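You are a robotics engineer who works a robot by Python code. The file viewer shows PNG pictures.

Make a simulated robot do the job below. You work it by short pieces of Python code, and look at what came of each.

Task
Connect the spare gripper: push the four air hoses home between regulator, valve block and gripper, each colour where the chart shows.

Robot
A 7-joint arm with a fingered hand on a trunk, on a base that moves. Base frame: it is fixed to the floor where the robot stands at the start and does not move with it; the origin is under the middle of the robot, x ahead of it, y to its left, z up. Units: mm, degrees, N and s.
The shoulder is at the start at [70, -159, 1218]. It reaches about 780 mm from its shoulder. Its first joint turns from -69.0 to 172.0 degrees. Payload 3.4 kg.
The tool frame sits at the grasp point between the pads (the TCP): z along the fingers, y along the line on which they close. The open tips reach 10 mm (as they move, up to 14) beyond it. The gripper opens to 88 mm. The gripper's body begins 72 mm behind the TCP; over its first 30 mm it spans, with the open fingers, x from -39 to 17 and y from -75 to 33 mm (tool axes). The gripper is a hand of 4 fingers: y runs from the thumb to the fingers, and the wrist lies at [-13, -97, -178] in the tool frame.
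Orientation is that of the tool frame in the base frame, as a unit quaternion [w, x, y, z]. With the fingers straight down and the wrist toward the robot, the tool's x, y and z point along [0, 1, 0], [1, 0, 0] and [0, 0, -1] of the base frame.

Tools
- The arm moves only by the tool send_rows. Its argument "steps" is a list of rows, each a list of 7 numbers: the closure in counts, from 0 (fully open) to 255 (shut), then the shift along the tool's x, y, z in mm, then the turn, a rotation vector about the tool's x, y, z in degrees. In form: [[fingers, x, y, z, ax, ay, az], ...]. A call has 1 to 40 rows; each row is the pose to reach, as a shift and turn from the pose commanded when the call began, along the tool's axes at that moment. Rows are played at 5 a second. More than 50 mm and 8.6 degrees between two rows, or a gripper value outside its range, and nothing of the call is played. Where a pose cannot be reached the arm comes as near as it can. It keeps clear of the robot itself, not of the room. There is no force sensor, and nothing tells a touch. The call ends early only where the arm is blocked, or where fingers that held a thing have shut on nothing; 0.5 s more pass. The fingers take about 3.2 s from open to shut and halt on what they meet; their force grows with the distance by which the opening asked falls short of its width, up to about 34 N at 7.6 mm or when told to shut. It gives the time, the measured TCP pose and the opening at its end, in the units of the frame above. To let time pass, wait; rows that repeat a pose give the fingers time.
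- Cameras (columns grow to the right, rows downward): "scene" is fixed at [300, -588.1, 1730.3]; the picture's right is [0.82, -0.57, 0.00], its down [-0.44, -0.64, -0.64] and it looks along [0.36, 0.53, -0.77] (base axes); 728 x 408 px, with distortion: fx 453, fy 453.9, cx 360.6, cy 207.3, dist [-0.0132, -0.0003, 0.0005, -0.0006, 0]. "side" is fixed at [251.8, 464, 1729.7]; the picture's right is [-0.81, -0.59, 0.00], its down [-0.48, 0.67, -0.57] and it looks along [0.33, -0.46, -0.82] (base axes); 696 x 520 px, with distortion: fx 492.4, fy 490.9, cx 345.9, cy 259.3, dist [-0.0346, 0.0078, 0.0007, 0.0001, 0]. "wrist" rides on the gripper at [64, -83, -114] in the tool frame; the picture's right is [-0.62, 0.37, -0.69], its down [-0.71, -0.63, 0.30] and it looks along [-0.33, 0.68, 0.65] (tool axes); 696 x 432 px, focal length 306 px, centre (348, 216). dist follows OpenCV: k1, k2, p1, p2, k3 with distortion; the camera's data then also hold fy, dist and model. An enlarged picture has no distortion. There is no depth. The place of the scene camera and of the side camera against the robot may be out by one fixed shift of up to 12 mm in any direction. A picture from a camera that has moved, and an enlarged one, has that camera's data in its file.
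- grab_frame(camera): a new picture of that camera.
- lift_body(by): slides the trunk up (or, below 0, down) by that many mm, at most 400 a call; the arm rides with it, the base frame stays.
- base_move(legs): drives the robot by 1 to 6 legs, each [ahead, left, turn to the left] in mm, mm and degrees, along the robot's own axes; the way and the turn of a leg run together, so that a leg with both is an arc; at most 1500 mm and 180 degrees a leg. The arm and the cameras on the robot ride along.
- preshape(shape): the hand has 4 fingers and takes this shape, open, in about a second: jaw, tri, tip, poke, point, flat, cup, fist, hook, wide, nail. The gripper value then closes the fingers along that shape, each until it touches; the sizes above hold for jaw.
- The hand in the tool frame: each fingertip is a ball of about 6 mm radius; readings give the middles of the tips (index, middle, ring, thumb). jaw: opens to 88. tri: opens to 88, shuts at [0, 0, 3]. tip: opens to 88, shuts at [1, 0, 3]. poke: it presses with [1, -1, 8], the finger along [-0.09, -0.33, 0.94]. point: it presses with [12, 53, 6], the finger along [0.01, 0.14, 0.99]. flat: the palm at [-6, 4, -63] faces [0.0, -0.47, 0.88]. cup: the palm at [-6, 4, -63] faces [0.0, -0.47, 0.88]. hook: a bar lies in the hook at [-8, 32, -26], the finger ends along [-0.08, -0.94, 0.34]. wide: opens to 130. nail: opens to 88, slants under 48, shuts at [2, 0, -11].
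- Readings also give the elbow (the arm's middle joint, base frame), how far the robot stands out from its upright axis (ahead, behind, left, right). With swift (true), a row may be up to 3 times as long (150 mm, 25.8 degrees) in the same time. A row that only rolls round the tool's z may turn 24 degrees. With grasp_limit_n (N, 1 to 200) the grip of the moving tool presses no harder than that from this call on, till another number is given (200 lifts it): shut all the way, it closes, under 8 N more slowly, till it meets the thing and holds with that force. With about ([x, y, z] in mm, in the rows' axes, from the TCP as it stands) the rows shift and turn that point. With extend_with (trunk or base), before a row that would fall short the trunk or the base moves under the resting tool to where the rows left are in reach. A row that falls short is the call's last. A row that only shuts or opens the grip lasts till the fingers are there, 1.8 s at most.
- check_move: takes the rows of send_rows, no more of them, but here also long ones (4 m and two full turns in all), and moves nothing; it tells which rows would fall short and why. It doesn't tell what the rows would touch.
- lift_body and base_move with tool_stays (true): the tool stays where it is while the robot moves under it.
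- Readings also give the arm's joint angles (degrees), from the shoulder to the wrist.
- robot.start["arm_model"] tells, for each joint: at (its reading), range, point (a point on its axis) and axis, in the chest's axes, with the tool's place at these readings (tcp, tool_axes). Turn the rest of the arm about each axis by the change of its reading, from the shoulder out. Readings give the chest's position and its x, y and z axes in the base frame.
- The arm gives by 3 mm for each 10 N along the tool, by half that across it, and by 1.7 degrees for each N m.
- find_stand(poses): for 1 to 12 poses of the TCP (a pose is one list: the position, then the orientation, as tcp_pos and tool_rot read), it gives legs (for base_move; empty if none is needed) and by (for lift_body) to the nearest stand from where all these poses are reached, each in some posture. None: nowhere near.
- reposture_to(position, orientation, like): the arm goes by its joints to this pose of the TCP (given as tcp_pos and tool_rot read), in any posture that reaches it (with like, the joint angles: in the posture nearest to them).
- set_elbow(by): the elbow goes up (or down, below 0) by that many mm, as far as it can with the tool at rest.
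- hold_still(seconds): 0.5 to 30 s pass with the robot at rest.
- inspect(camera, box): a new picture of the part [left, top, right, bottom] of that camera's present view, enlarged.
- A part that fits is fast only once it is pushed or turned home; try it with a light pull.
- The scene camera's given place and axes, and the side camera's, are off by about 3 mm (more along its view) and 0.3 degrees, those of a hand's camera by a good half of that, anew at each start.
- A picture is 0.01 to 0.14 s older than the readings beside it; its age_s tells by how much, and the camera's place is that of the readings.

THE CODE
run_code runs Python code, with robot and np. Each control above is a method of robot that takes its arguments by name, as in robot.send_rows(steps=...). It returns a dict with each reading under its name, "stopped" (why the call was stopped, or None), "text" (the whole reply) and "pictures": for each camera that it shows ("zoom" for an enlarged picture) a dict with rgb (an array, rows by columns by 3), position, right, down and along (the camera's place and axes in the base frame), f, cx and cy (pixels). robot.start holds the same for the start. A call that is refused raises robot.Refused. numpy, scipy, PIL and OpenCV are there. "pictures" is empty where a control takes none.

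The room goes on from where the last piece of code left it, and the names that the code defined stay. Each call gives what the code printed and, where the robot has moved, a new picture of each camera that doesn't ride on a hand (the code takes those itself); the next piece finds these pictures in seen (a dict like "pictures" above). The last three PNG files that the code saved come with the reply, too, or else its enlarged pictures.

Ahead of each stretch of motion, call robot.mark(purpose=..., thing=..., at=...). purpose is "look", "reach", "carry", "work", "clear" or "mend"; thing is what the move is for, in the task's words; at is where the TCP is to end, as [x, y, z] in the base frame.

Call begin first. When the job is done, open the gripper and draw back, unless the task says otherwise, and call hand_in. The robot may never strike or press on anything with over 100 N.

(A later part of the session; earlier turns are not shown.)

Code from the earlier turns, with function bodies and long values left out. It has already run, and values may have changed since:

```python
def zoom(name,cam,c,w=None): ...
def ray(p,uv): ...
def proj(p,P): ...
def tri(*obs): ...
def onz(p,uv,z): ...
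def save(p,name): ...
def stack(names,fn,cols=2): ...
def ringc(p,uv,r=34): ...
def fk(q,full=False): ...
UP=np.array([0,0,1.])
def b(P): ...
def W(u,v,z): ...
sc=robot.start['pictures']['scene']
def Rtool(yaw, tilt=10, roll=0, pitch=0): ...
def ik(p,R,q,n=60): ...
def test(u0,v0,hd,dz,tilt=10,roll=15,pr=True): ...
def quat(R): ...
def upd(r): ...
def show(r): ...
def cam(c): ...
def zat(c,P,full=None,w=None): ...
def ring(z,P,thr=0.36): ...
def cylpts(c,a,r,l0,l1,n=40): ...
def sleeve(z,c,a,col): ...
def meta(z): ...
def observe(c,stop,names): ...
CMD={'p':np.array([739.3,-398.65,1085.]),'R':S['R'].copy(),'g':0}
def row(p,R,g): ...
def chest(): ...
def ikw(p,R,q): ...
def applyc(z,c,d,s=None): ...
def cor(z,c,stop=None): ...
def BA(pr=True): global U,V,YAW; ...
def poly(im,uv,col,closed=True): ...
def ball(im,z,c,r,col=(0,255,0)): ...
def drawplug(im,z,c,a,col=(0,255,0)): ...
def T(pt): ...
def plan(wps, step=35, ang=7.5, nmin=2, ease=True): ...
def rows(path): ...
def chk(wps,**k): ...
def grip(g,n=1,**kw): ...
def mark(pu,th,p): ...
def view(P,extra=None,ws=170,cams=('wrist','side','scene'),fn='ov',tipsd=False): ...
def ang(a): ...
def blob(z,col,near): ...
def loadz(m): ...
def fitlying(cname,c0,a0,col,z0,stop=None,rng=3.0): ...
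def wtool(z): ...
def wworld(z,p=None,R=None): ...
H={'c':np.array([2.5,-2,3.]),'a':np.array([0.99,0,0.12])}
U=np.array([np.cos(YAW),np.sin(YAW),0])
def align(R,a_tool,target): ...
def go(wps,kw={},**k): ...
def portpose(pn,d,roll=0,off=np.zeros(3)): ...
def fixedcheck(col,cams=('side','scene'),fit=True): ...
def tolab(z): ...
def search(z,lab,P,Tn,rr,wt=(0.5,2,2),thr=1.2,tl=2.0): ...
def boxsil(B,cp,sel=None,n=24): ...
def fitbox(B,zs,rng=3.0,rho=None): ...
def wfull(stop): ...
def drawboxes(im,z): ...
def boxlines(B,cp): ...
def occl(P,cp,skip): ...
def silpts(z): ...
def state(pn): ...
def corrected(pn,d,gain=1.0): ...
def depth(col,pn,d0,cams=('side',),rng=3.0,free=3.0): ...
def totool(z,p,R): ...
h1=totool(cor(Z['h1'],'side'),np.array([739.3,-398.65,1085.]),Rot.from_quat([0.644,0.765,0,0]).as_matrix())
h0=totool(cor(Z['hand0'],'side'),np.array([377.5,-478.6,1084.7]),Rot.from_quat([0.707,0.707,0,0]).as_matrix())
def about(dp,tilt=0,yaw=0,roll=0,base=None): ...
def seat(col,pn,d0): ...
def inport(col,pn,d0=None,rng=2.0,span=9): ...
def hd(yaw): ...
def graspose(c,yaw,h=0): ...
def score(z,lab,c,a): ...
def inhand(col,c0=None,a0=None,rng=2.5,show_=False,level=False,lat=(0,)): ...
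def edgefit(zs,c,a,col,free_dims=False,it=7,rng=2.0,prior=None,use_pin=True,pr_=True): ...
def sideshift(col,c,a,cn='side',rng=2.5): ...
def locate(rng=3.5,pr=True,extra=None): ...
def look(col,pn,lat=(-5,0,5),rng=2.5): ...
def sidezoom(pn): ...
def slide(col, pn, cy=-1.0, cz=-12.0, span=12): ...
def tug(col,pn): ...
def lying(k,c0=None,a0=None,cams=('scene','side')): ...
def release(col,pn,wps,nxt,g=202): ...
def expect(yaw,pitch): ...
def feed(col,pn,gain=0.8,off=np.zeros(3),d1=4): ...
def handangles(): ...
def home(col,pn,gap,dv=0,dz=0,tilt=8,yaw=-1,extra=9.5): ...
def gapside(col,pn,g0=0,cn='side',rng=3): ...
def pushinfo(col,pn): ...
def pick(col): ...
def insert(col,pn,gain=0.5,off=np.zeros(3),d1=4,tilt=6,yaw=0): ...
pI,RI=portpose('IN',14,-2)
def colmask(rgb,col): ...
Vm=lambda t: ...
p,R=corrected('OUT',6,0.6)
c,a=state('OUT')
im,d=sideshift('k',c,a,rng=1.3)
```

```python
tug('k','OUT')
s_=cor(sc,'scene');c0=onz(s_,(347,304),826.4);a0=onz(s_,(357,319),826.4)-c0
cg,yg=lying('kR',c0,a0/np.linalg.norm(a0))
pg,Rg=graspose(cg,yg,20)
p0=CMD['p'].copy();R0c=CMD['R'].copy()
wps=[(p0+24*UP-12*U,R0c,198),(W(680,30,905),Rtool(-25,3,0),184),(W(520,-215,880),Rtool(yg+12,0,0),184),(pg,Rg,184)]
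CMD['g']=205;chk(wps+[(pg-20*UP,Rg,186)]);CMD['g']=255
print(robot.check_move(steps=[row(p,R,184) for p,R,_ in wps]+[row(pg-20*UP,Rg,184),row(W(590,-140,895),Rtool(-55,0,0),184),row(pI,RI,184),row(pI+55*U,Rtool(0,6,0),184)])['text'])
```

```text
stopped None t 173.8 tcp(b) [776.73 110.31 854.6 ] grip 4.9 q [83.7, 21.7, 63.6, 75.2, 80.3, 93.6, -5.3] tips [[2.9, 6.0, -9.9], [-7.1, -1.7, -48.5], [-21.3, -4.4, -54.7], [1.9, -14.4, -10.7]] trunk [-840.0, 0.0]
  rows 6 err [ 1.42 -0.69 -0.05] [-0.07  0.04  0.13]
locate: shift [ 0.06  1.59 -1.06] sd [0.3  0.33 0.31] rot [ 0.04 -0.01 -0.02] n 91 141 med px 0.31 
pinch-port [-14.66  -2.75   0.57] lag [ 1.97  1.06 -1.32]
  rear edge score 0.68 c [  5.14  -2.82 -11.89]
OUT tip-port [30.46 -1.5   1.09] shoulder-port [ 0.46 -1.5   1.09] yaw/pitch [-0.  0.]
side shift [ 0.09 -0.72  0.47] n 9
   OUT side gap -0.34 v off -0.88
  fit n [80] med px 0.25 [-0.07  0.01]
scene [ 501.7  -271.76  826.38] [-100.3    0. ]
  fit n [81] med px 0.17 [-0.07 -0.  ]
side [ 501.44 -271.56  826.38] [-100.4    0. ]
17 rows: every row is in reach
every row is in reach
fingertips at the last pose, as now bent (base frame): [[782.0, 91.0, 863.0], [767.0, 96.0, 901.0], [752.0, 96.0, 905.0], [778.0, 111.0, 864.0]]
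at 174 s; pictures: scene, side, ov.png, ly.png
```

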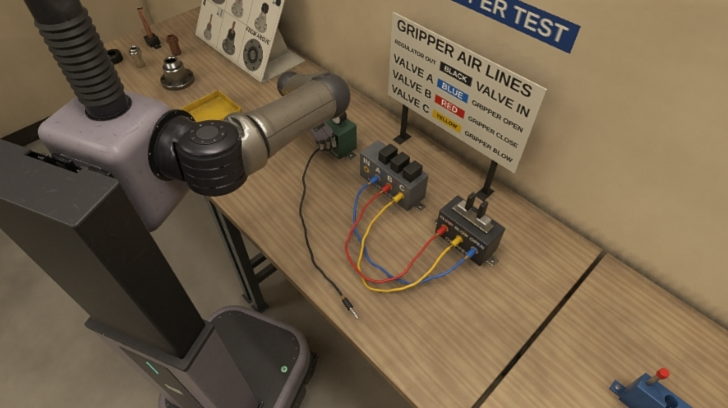

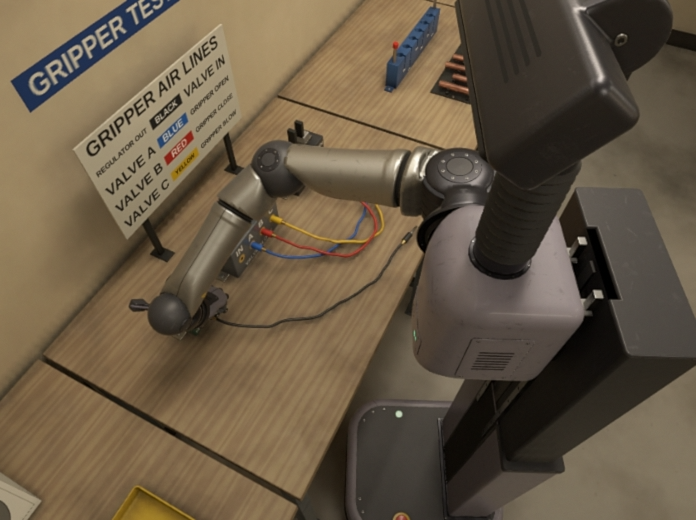

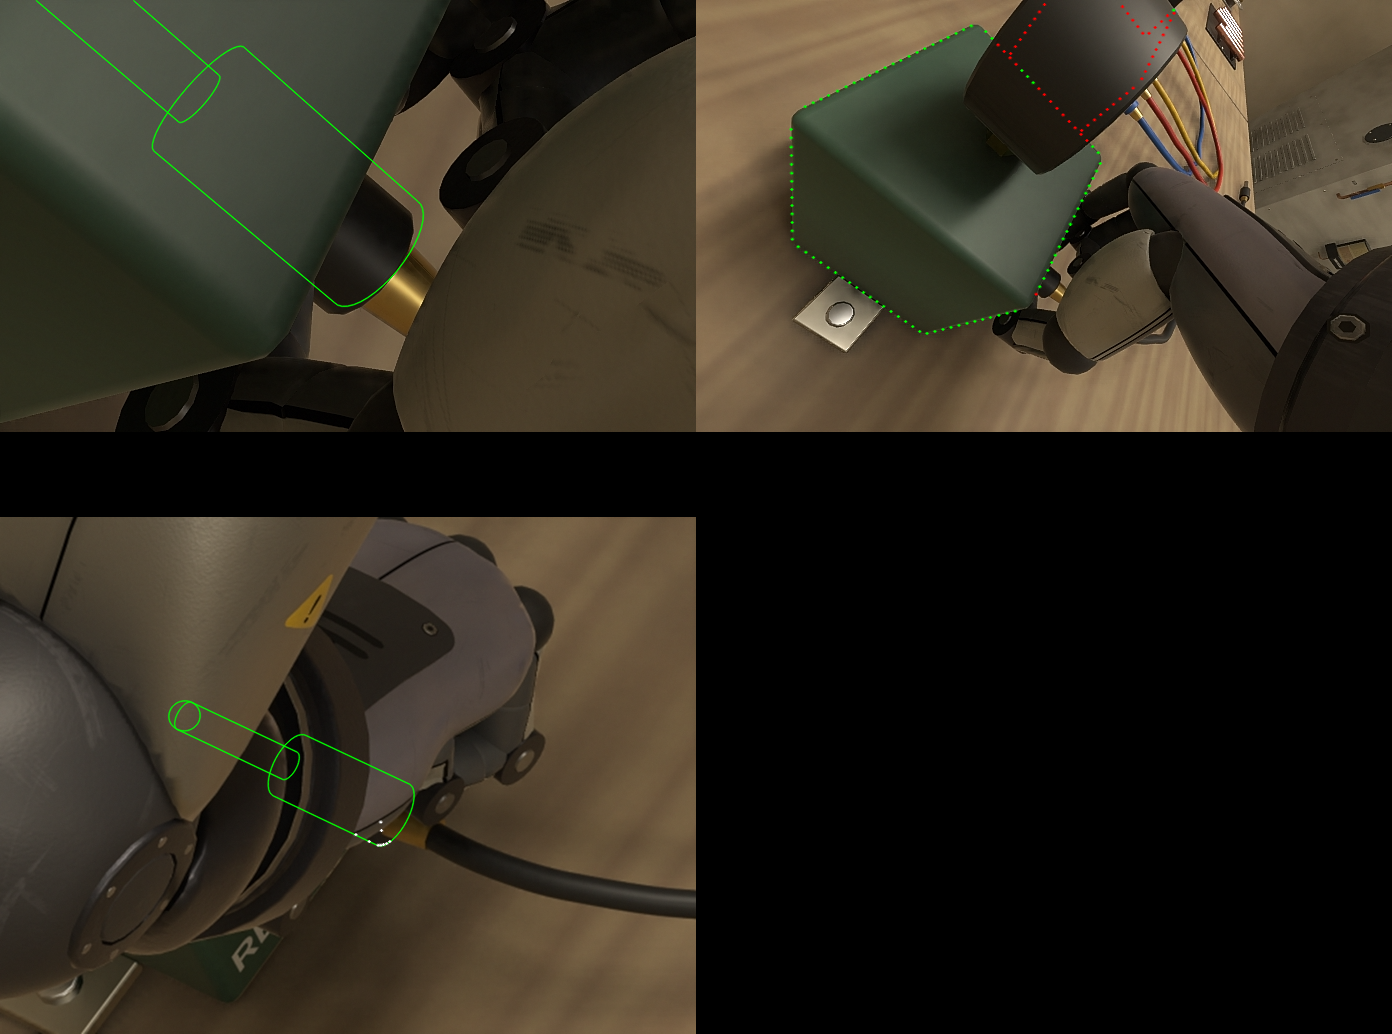

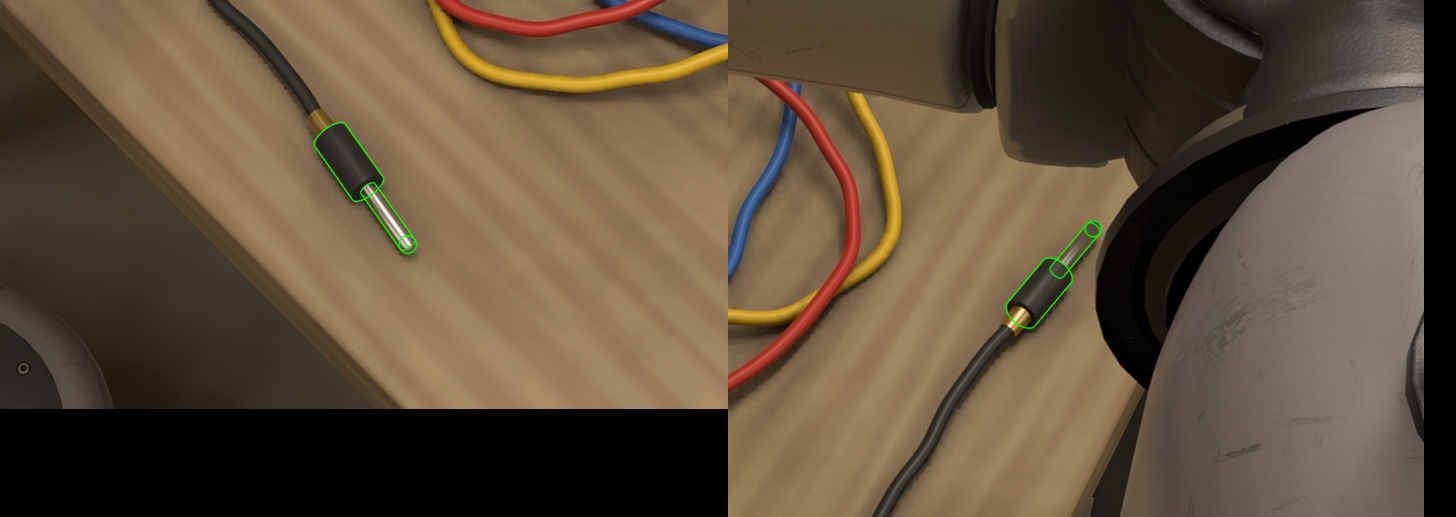

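```python
release('k','OUT',wps,'k',g=202)
```

```text
16 rows: every row is in reach
stopped None t 175.3 tcp(b) [774.55 111.18 854.4 ] grip 19.7 q [83.7, 21.7, 63.6, 75.5, 80.4, 93.7, -5.0] tips [[2.1, 15.6, -10.0], [-7.7, -3.5, -39.7], [-21.5, -6.5, -46.9], [1.9, -16.8, -11.3]] trunk [-840.0, 0.0]
  err [-0.77  0.18 -0.25]
stopped None t 179.9 tcp(b) [ 501.36 -266.62  836.3 ] grip 25.9 q [91.2, 119.0, 47.2, 117.5, 89.9, 84.2, 32.1] tips [[1.4, 18.6, -10.1], [-7.7, -3.5, -39.7], [-21.5, -6.5, -46.9], [1.4, -20.0, -11.5]] trunk [-840.0, 0.0]
  rows 16 err [-0.21 -0.55  0.8 ] [-0.06 -0.32  0.18]
  scores [(45, -0.0), (44, 0.1)]
in hand c [5.51 0.61 9.95] yaw/pitch [-0.5 -0. ] | world [ 499.85 -271.95  826.35] [-99.6   0. ]
at 180 s; pictures: scene, side, ov.png
```

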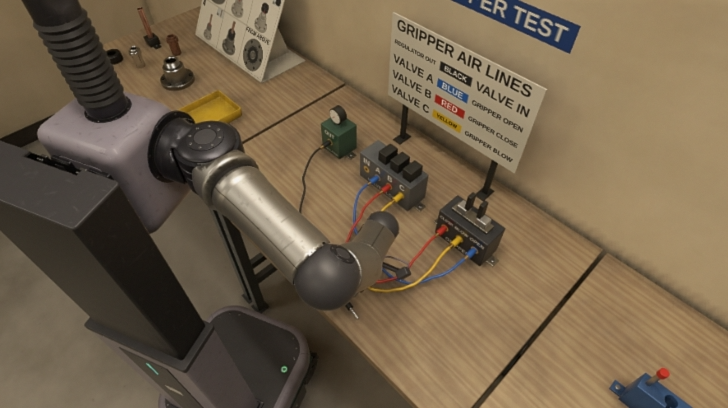

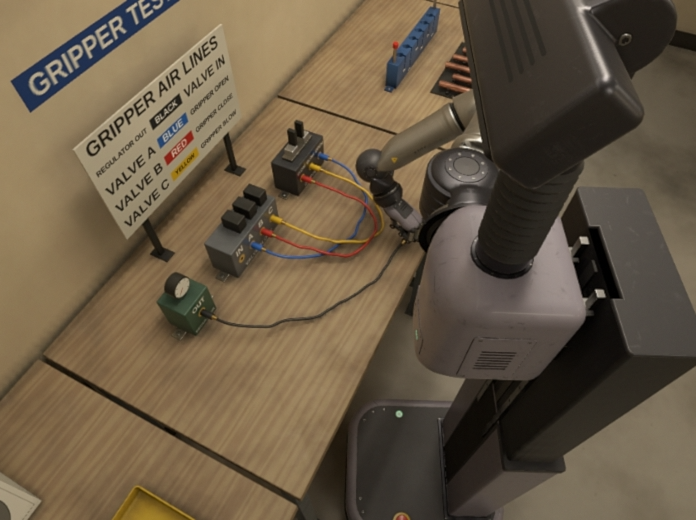

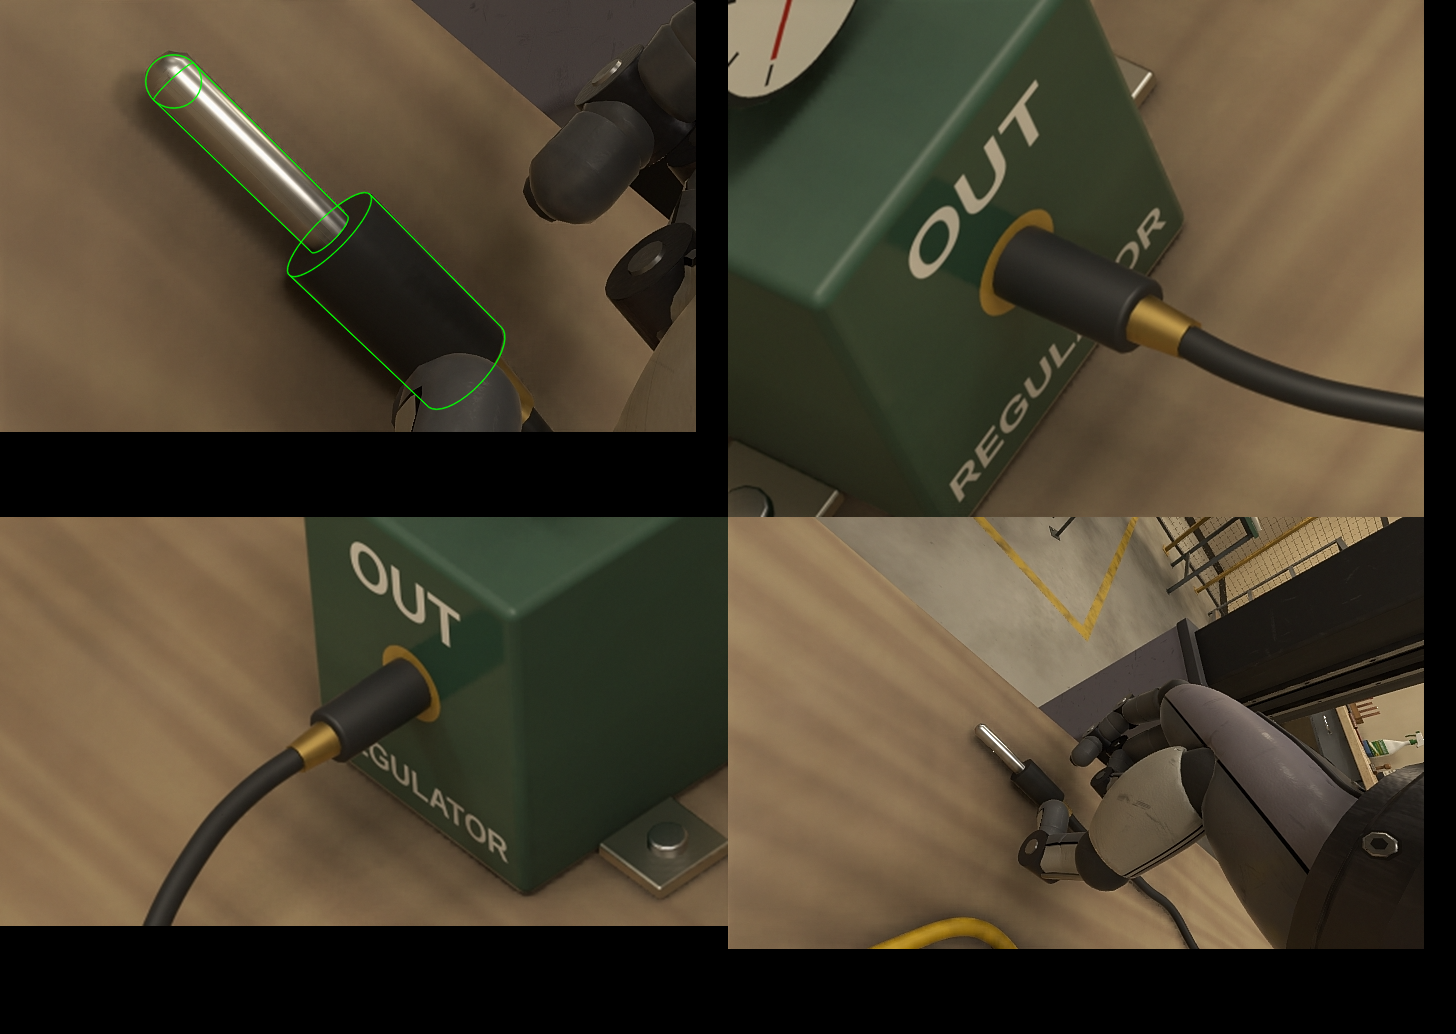

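```python
if pick('k'):
    expect(1.5,-6.5);p,R=portpose('IN',15,-3,W(0,-0.8,1.2));p0=CMD['p'].copy()
    wps=[(p0+18*UP,CMD['R'],255),(W(560,-205,892),Rtool(-68,-2,0),255),(W(675,-65,886),Rtool(-18,-4,-3),255),(p,R,255)]
    if 'every row' in chk(wps,step=20,ang=8):
        mark('carry','black hose',p);r=go(wps,step=20,ang=8)
        if not r['stopped']:look('k','IN')
```

```text
stopped None t 181.3 tcp(b) [ 499.67 -267.05  813.8 ] grip 26.3 q [92.9, 115.4, 41.3, 114.1, 89.9, 79.5, 31.8] tips [[2.4, 18.1, -11.8], [-7.7, -3.5, -39.7], [-21.5, -6.5, -46.9], [1.4, -20.0, -11.5]] trunk [-840.0, 0.0]
  rows 4 err [-1.28 -1.59  0.56] [-0.19 -0.13  0.18]
stopped None t 183.0 tcp(b) [ 500.12 -266.82  813.8 ] grip 11.8 q [92.9, 115.3, 41.3, 114.0, 90.1, 79.6, 31.8] tips [[2.6, 9.3, -10.5], [-7.5, -3.4, -44.8], [-20.8, -6.2, -49.5], [2.6, -13.5, -11.9]] trunk [-840.0, 0.0]
  err [-0.83 -1.36  0.56]
  scores [(44, 0.0), (44, -0.0), (44, 0.0), (44, 0.0), (44, -0.0), (30, 8.7)]
in hand c [  6.19   0.05 -11.66] yaw/pitch [-1.3 -0.1] | world [ 498.93 -272.86  825.48] [-99.    0.3]
20 rows: every row is in reach
stopped None t 187.6 tcp(b) [729.52 -33.59 854.6 ] grip 10.4 q [88.9, 43.8, 55.5, 96.9, 81.1, 95.6, -13.6] tips [[2.6, 9.3, -10.5], [-6.7, -3.2, -47.9], [-21.0, -4.1, -54.4], [0.5, -13.2, -11.7]] trunk [-840.0, 0.0]
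  rows 20 err [ 1.48 -0.25 -0.49] [-0.02 -0.17  0.48]
  scores [(55, 0.0), (55, 0.1), (55, 0.0), (55, 0.0), (55, 0.1), (55, 0.1), (55, 0.1), (55, 0.0)]
in hand c [  6.43  -1.19 -12.86] yaw/pitch [-4.6 -9.6] | world [737.27 -31.51 866.59] [6.6 3. ]
locate: shift [-0.74 -0.08 -0.59] sd [0.3  0.36 0.48] rot [-0.04  0.   -0.18] n 92 92 med px 0.48 
IN tip-port [-14.46   5.5    3.71] shoulder-port [-44.23   2.13   2.15] yaw/pitch [6.5 3. ]
side shift [ 0.12  0.21 -0.09] n 17
locate: shift [-0.72  0.01 -0.56] sd [0.28 0.34 0.44] rot [-0.04 -0.01 -0.2 ] n 92 92 med px 0.47 [ 0.33 -0.26]
IN tip-port [-14.45   5.58   3.74] shoulder-port [-44.22   2.23   2.18] yaw/pitch [6.4 3. ]
at 188 s; pictures: scene, side, pk.png, ov.png
```

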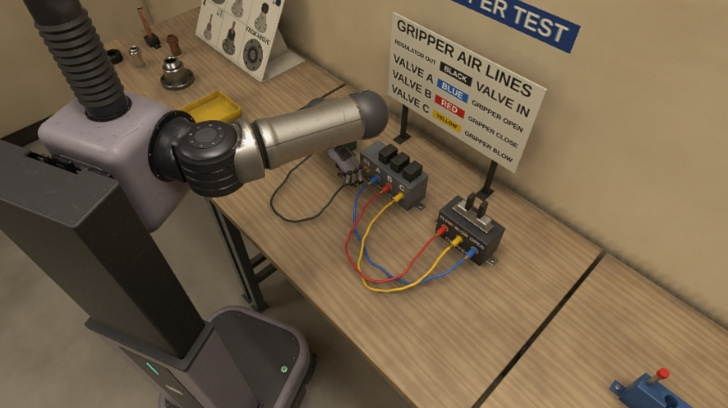

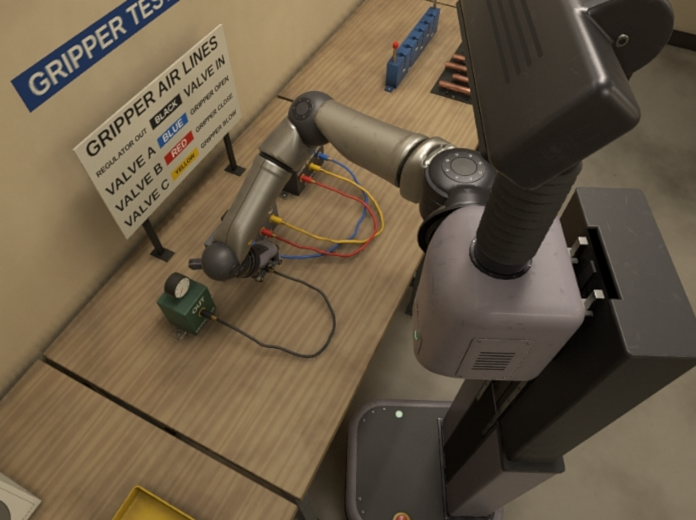

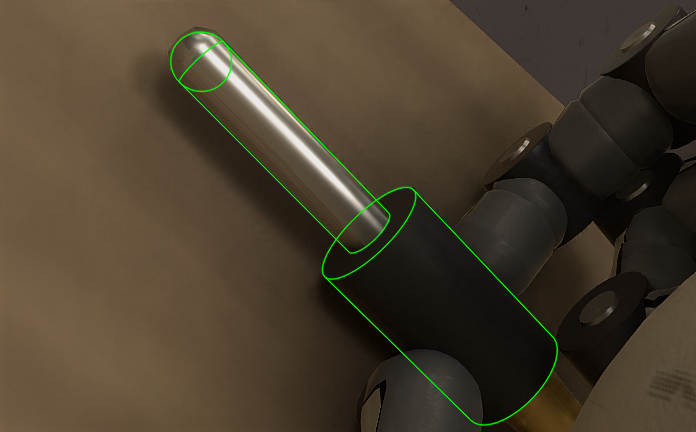

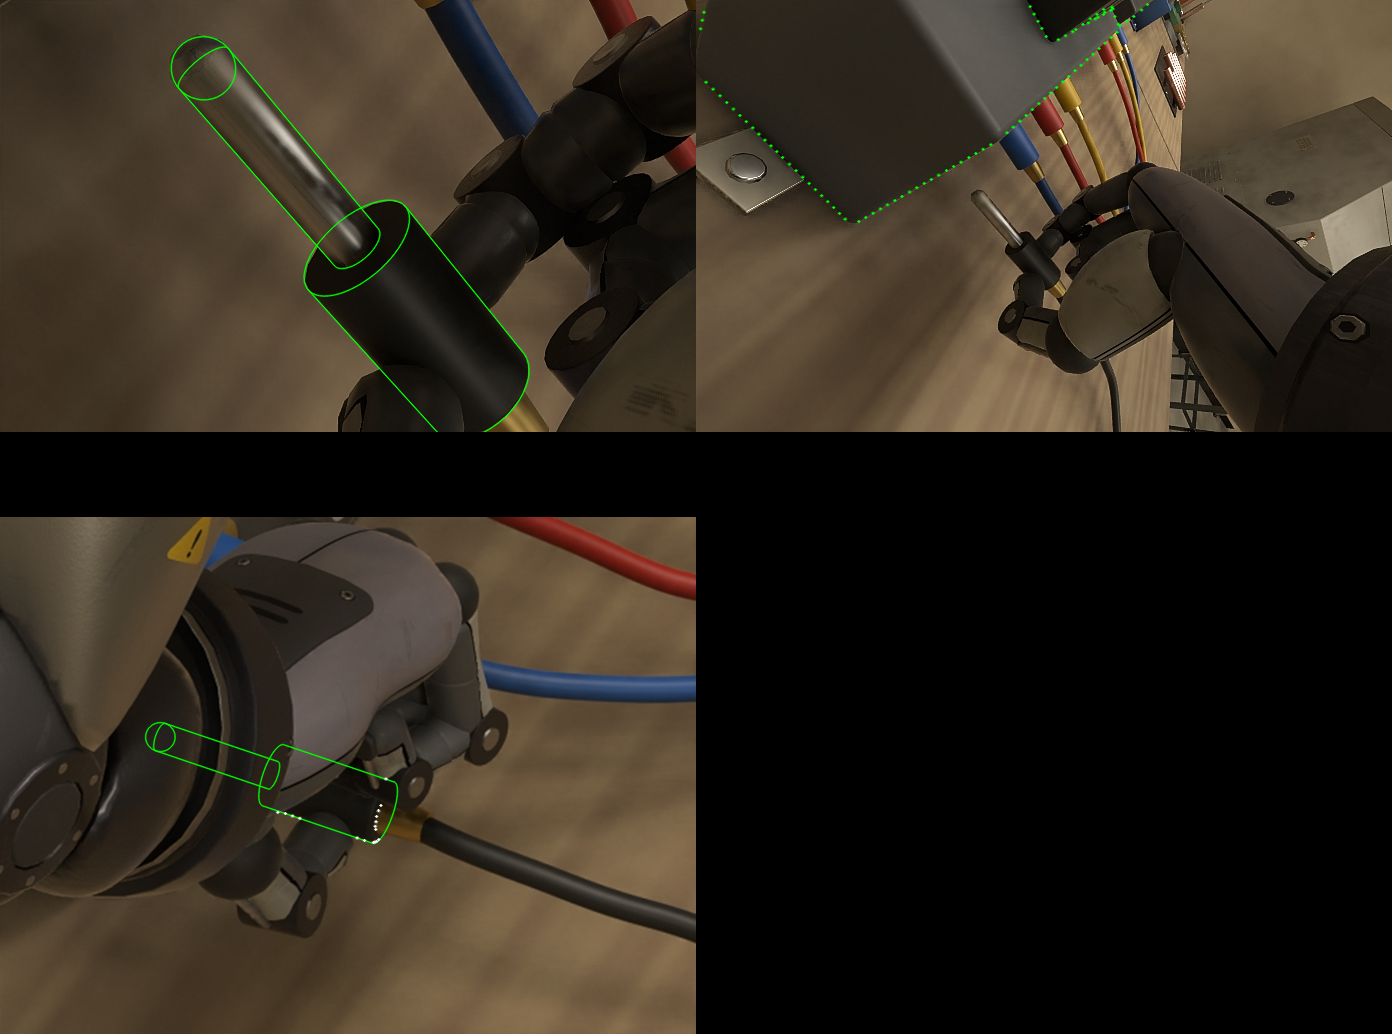

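```python
cc,e=tri((h1,(487,230)),(h0,(524,287)));print('camera body in tool',cc,e)
p,R=corrected('IN',7,0.6);p+=W(0,0,0.8)
for du in(0,17):
    q=b(p+du*U+R@cc);print(q,'to gauge axis',np.hypot(q[1]-115.7,q[2]-947))
if np.hypot(q[1]-115.7,q[2]-947)<52:
    p,R=about(np.zeros(3),0,0,4,base=(p,R));q=b(p+17*U+R@cc);print('rolled',q,np.hypot(q[1]-115.7,q[2]-947))
mark('carry','black hose',p)
go([(p,R,255)],step=6,ang=4)
look('k','IN',lat=(-3,0,3))
```

```text
camera body in tool [  74.3   -96.25 -128.37] [0.38111638283208854, 0.38111638283219196]
[830.88  62.83 964.85] to gauge axis 55.80298026401596
[847.88  62.83 964.85] to gauge axis 55.80298026401596
stopped None t 189.5 tcp(b) [734.43 -36.33 852.1 ] grip 10.3 q [87.9, 43.4, 56.4, 92.5, 84.6, 95.8, -14.8] tips [[2.6, 9.3, -10.5], [-6.7, -3.2, -47.9], [-21.0, -4.1, -54.4], [0.5, -13.2, -11.7]] trunk [-840.0, 0.0]
  rows 3 err [-0.28 -0.82 -1.64] [-0.14 -0.13 -0.08]
  scores [(59, -0.0), (59, 0.0), (59, 0.0), (59, -0.0), (59, -0.0), (57, -0.1), (59, 0.0), (34, 7.1)]
in hand c [  5.84  -0.22 -11.49] yaw/pitch [-3.7 -9.2] | world [741.89 -35.86 862.61] [1.4 0.7]
locate: shift [-0.47  0.83 -0.92] sd [0.31 0.39 0.43] rot [ 0.01  0.02 -0.04] n 80 80 med px 0.28 
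IN tip-port [-9.11 -1.91 -1.95] shoulder-port [-39.1   -2.6   -2.33] yaw/pitch [1.3 0.7]
side shift [1.47 0.69 0.02] n 20
locate: shift [-0.06  1.43 -0.31] sd [0.29 0.36 0.42] rot [-0.03 -0.04 -0.1 ] n 79 80 med px 0.52 [2.18 0.07]
IN tip-port [-8.72 -1.32 -1.32] shoulder-port [-38.71  -1.98  -1.73] yaw/pitch [1.3 0.8]
at 190 s; pictures: scene, side, ov.png
```

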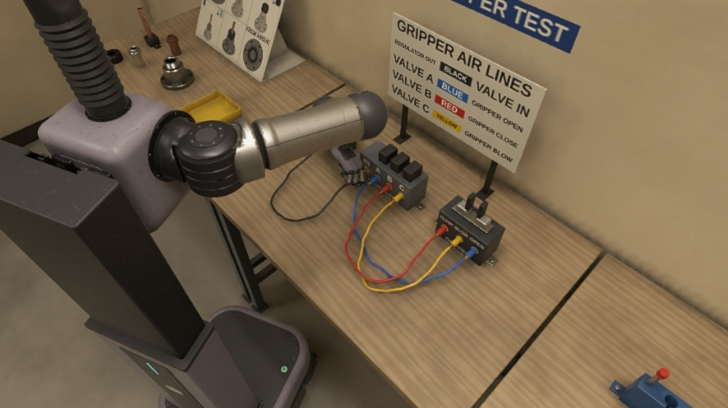

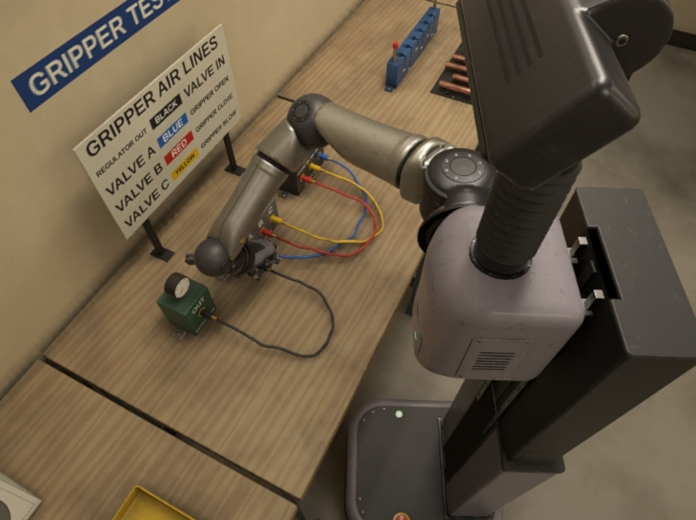

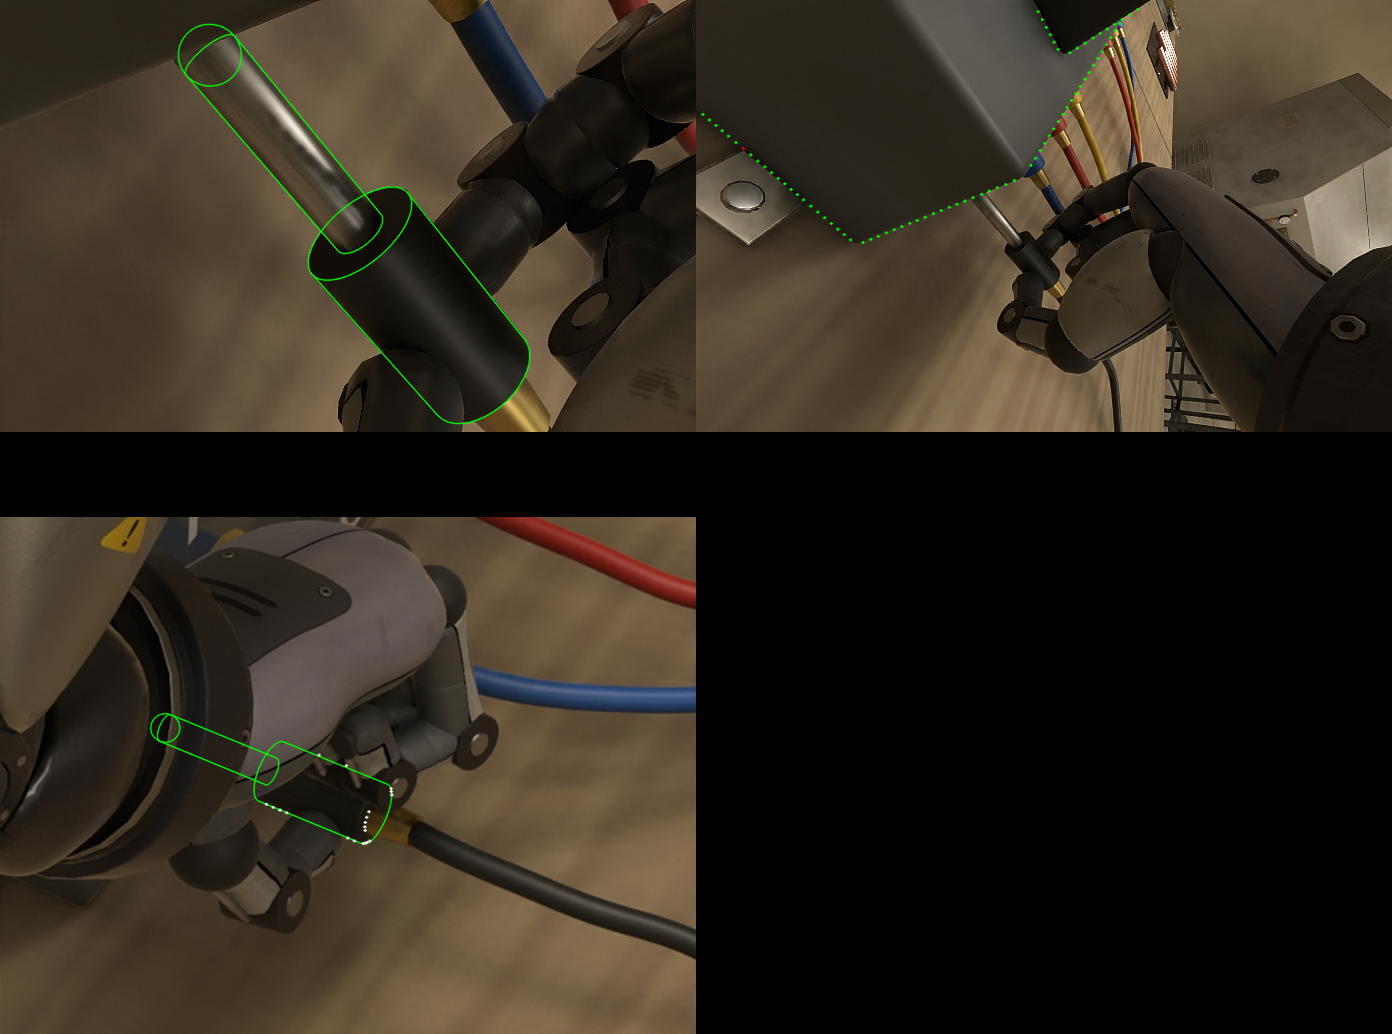

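```python
H['c']=np.array([6.43,-1.19,-12.86]);expect(-4.2,-9.6);locate();c,a=state('IN');im,d=sideshift('k',c,a,rng=1.3)
insert('k','IN',gain=0.3,off=W(0,-0.2,0.2),d1=3,tilt=6,yaw=-2)
```

```text
locate: shift [-0.46  0.83 -0.92] sd [0.31 0.39 0.43] rot [ 0.01  0.02 -0.04] n 80 80 med px 0.25 
IN tip-port [-8.3  -0.52 -0.43] shoulder-port [-38.28  -1.48  -1.02] yaw/pitch [1.8 1.1]
side shift [ 0.29  0.14 -0.  ] n 21
stopped None t 191.1 tcp(b) [752.04 -35.32 852.5 ] grip 10.3 q [87.7, 41.8, 56.8, 87.2, 85.8, 96.0, -18.8] tips [[2.9, 9.4, -10.9], [-6.7, -3.2, -47.9], [-21.0, -4.1, -54.4], [2.6, -13.5, -11.5]] trunk [-840.0, 0.0]
  rows 5 err [-0.38 -0.62 -2.17] [-0.08  0.43 -0.13]
locate: shift [-0.64  0.6  -0.01] sd [0.3  0.28 0.31] rot [-0.01 -0.01 -0.05] n 108 109 med px 0.29 
pinch-port [-37.37  -0.43  -0.39] lag [-1.2   0.59 -1.3 ]
  rear edge score 0.75 c [  7.42  -1.37 -13.57]
IN tip-port [10.28 -0.74  0.76] shoulder-port [-19.72  -0.74   0.76] yaw/pitch [ 0. -0.]
side shift [-0.71 -0.52  0.11] n 23
   IN side gap 20.38 v off -0.58
tilt/yaw now -8.699478335017826 -3.242405478441859
stopped None t 193.6 tcp(b) [778.03 -33.26 851.8 ] grip 7.1 q [89.0, 42.4, 54.8, 91.6, 75.0, 92.0, -7.5] tips [[2.9, 9.4, -10.9], [-7.3, -1.7, -48.8], [-20.8, -3.4, -55.2], [-2.1, -9.7, -11.8]] trunk [-840.0, 0.0]
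  rows 11 err [-7.43  0.73 -1.25] [-0.06  0.15 -0.15]
locate: shift [ 0.08  0.23 -0.47] sd [0.3  0.29 0.3 ] rot [-0.01 -0.02 -0.06] n 138 138 med px 0.34 
pinch-port [-13.41   0.48  -1.51] lag [-7.24  0.75 -1.68]
  rear edge score 0.74 c [  2.69  -1.13 -12.89]
IN tip-port [29.15  0.17 -0.34] shoulder-port [-0.85  0.17 -0.34] yaw/pitch [-0.  0.]
side shift [-1.01 -0.3  -0.13] n 5
   IN side gap 1.93 v off -0.23
at 194 s; pictures: scene, side, ov0.png, ov.png
```

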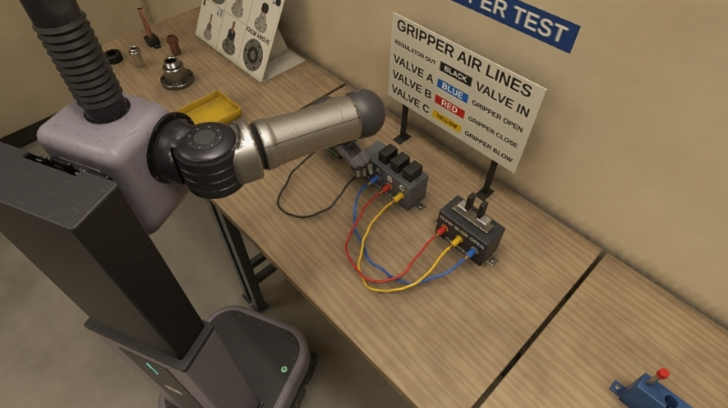

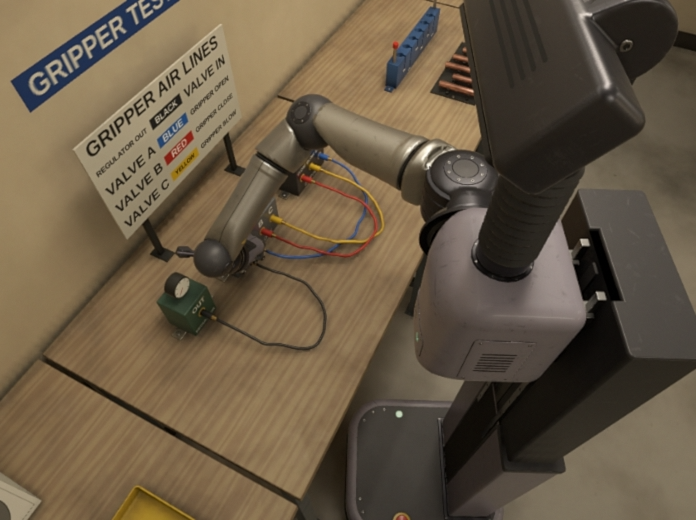

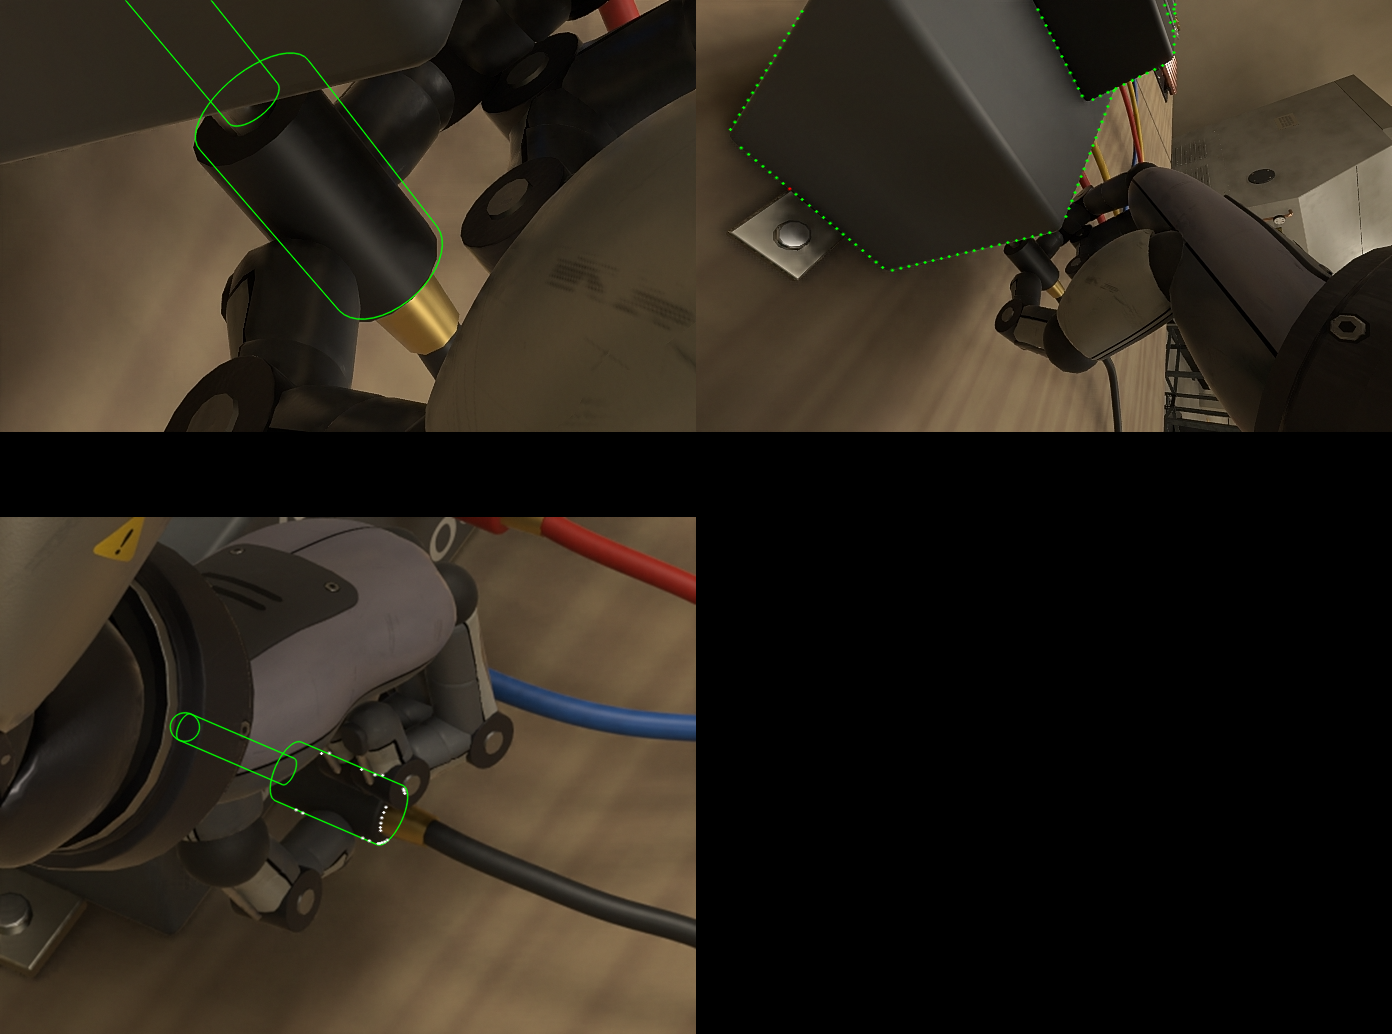

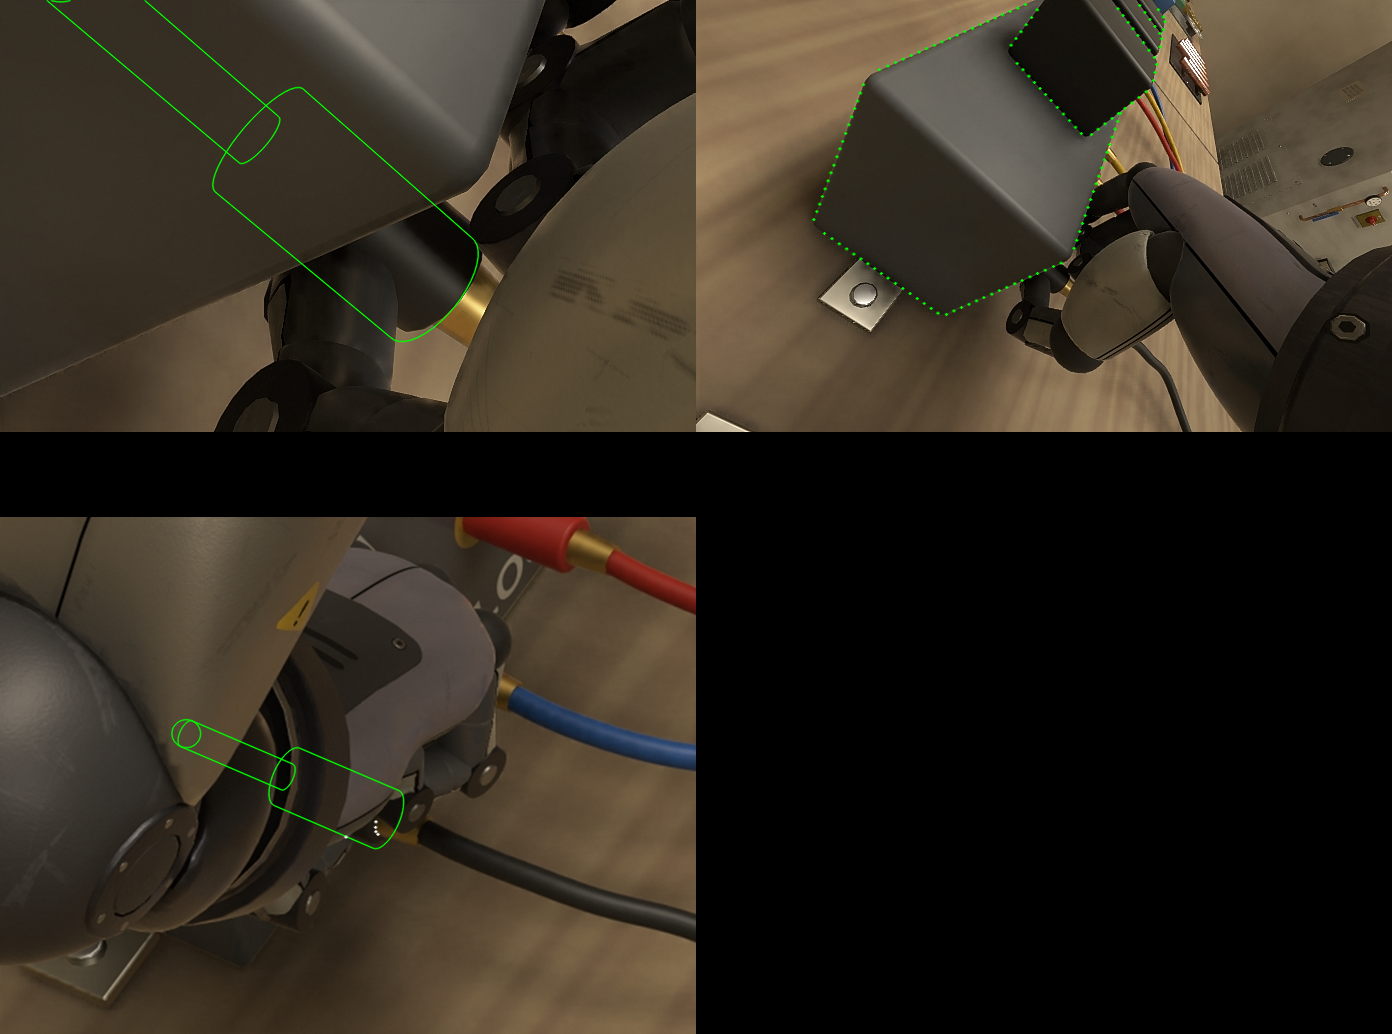

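```python
p=CMD['p']+W(3,0.3,1.2);mark('work','black hose',p)
go([(p,CMD['R'],255)],step=2,kw=dict(grasp_limit_n=28));pushinfo('k','IN')
```

```text
stopped None t 194.4 tcp(b) [781.61 -33.66 852.2 ] grip 6.1 q [89.0, 42.2, 54.9, 91.0, 75.2, 91.9, -8.1] tips [[2.9, 9.4, -10.9], [-7.3, -1.7, -48.8], [-20.8, -3.4, -55.2], [-2.1, -9.7, -11.8]] trunk [-840.0, 0.0]
  rows 3 err [-6.85  0.04 -2.05] [-0.05  0.26 -0.15]
locate: shift [-1.41  1.12 -0.41] sd [0.3  0.29 0.3 ] rot [ 0.    0.03 -0.11] n 140 140 med px 0.33 
pinch-port [-11.61   0.81  -1.23] lag [-8.48  0.79 -2.6 ]
  rear edge score 0.74 c [  2.2   -1.11 -12.94]
IN tip-port [30.45  0.5  -0.06] shoulder-port [ 0.45  0.5  -0.06] yaw/pitch [ 0. -0.]
side shift [-0.19 -0.63  0.33] n 6
   IN side gap 0.02 v off -0.8
at 194 s; pictures: scene, side, ov.png
```

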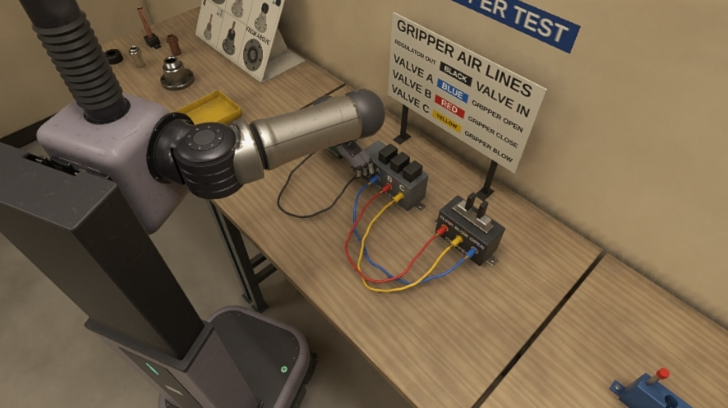

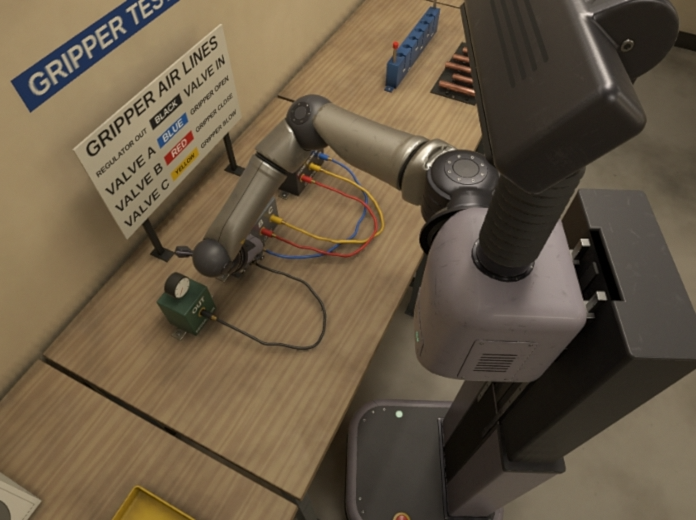

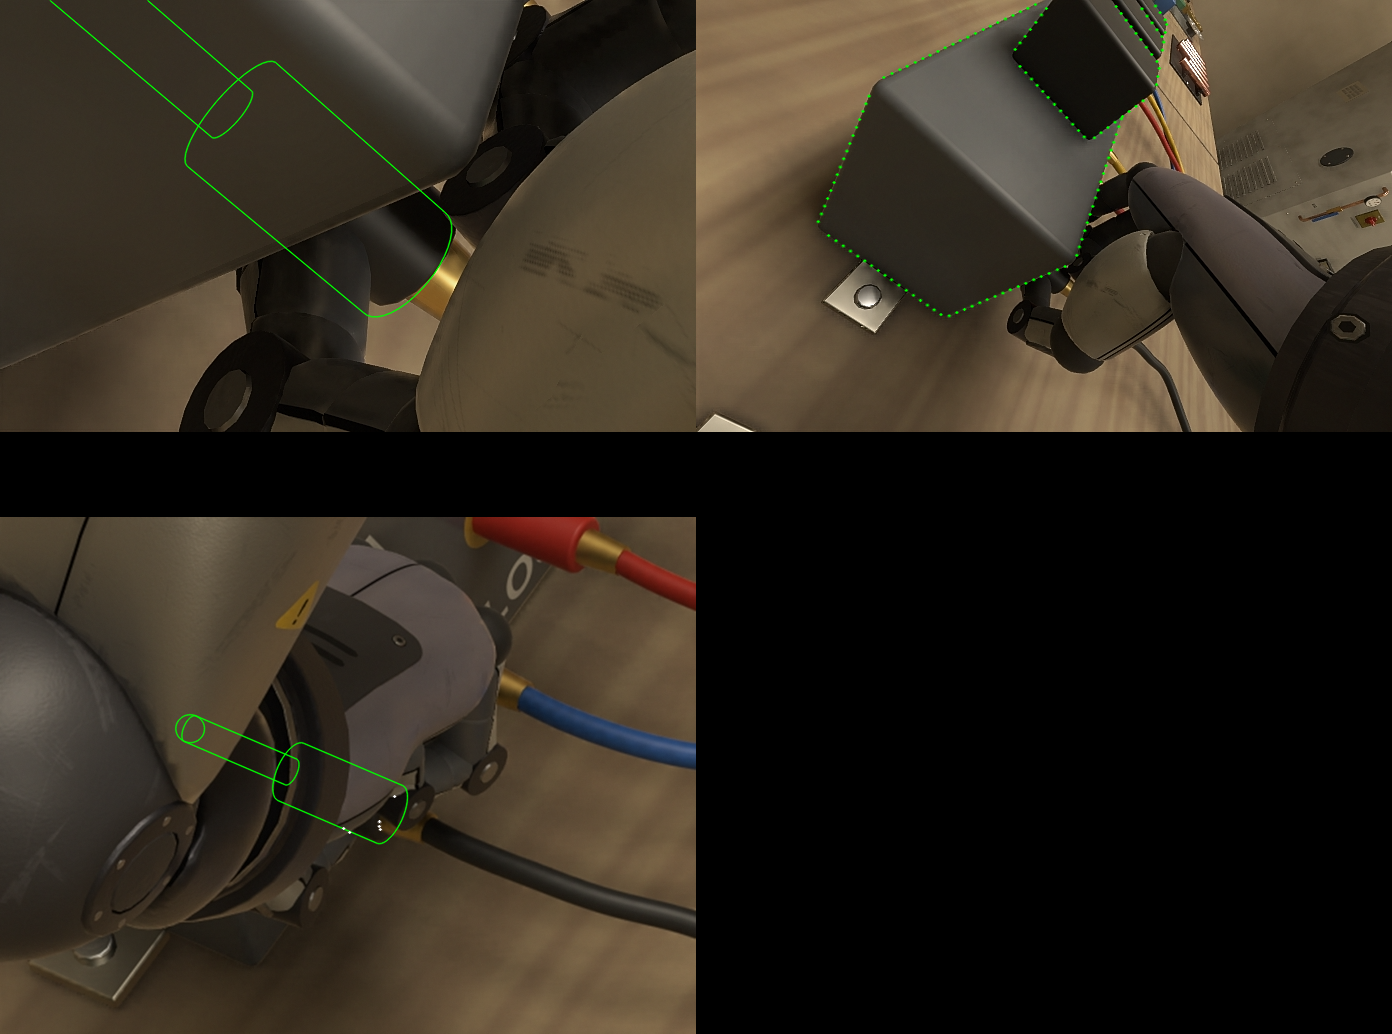

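```python
print(CMD, b(CMD['p']))
```

```text
{'p': array([783.26,  96.49, 854.25]), 'R': array([[ 0.99,  0.13,  0.11],
       [ 0.13, -0.99, -0.02],
       [ 0.1 ,  0.04, -0.99]]), 'g': 255} [788.46 -33.7  854.25]
at 194 s; pictures: none, as the robot has not moved
```

```python
p=CMD['p']-14*U;mark('work','black hose',p)
go([(p,CMD['R'],255)],step=3,kw=dict(grasp_limit_n=5));pushinfo('k','IN')
```

```text
stopped None t 196.1 tcp(b) [775.89 -34.53 853.4 ] grip 8.0 q [89.6, 43.0, 54.7, 93.6, 74.8, 92.4, -6.4] tips [[2.8, 8.6, -10.2], [-7.3, -1.7, -48.8], [-20.8, -3.4, -55.2], [2.5, -13.4, -11.0]] trunk [-840.0, 0.0]
  rows 6 err [ 1.43 -0.83 -0.85] [ 0.05  0.14 -0.03]
locate: shift [-0.43  0.92 -0.85] sd [0.31 0.29 0.3 ] rot [ 0.   -0.01 -0.08] n 136 136 med px 0.36 
pinch-port [-15.7    0.35  -0.14] lag [ 1.47  0.34 -1.52]
  rear edge score 0.93 c [  6.42  -1.28 -12.51]
IN tip-port [30.61  0.03  1.03] shoulder-port [0.61 0.03 1.03] yaw/pitch [-0.  0.]
side shift [ 3.96 -0.71  1.66] n 3
   IN side gap -4.83 v off -1.57
at 196 s; pictures: scene, side, ov.png
```

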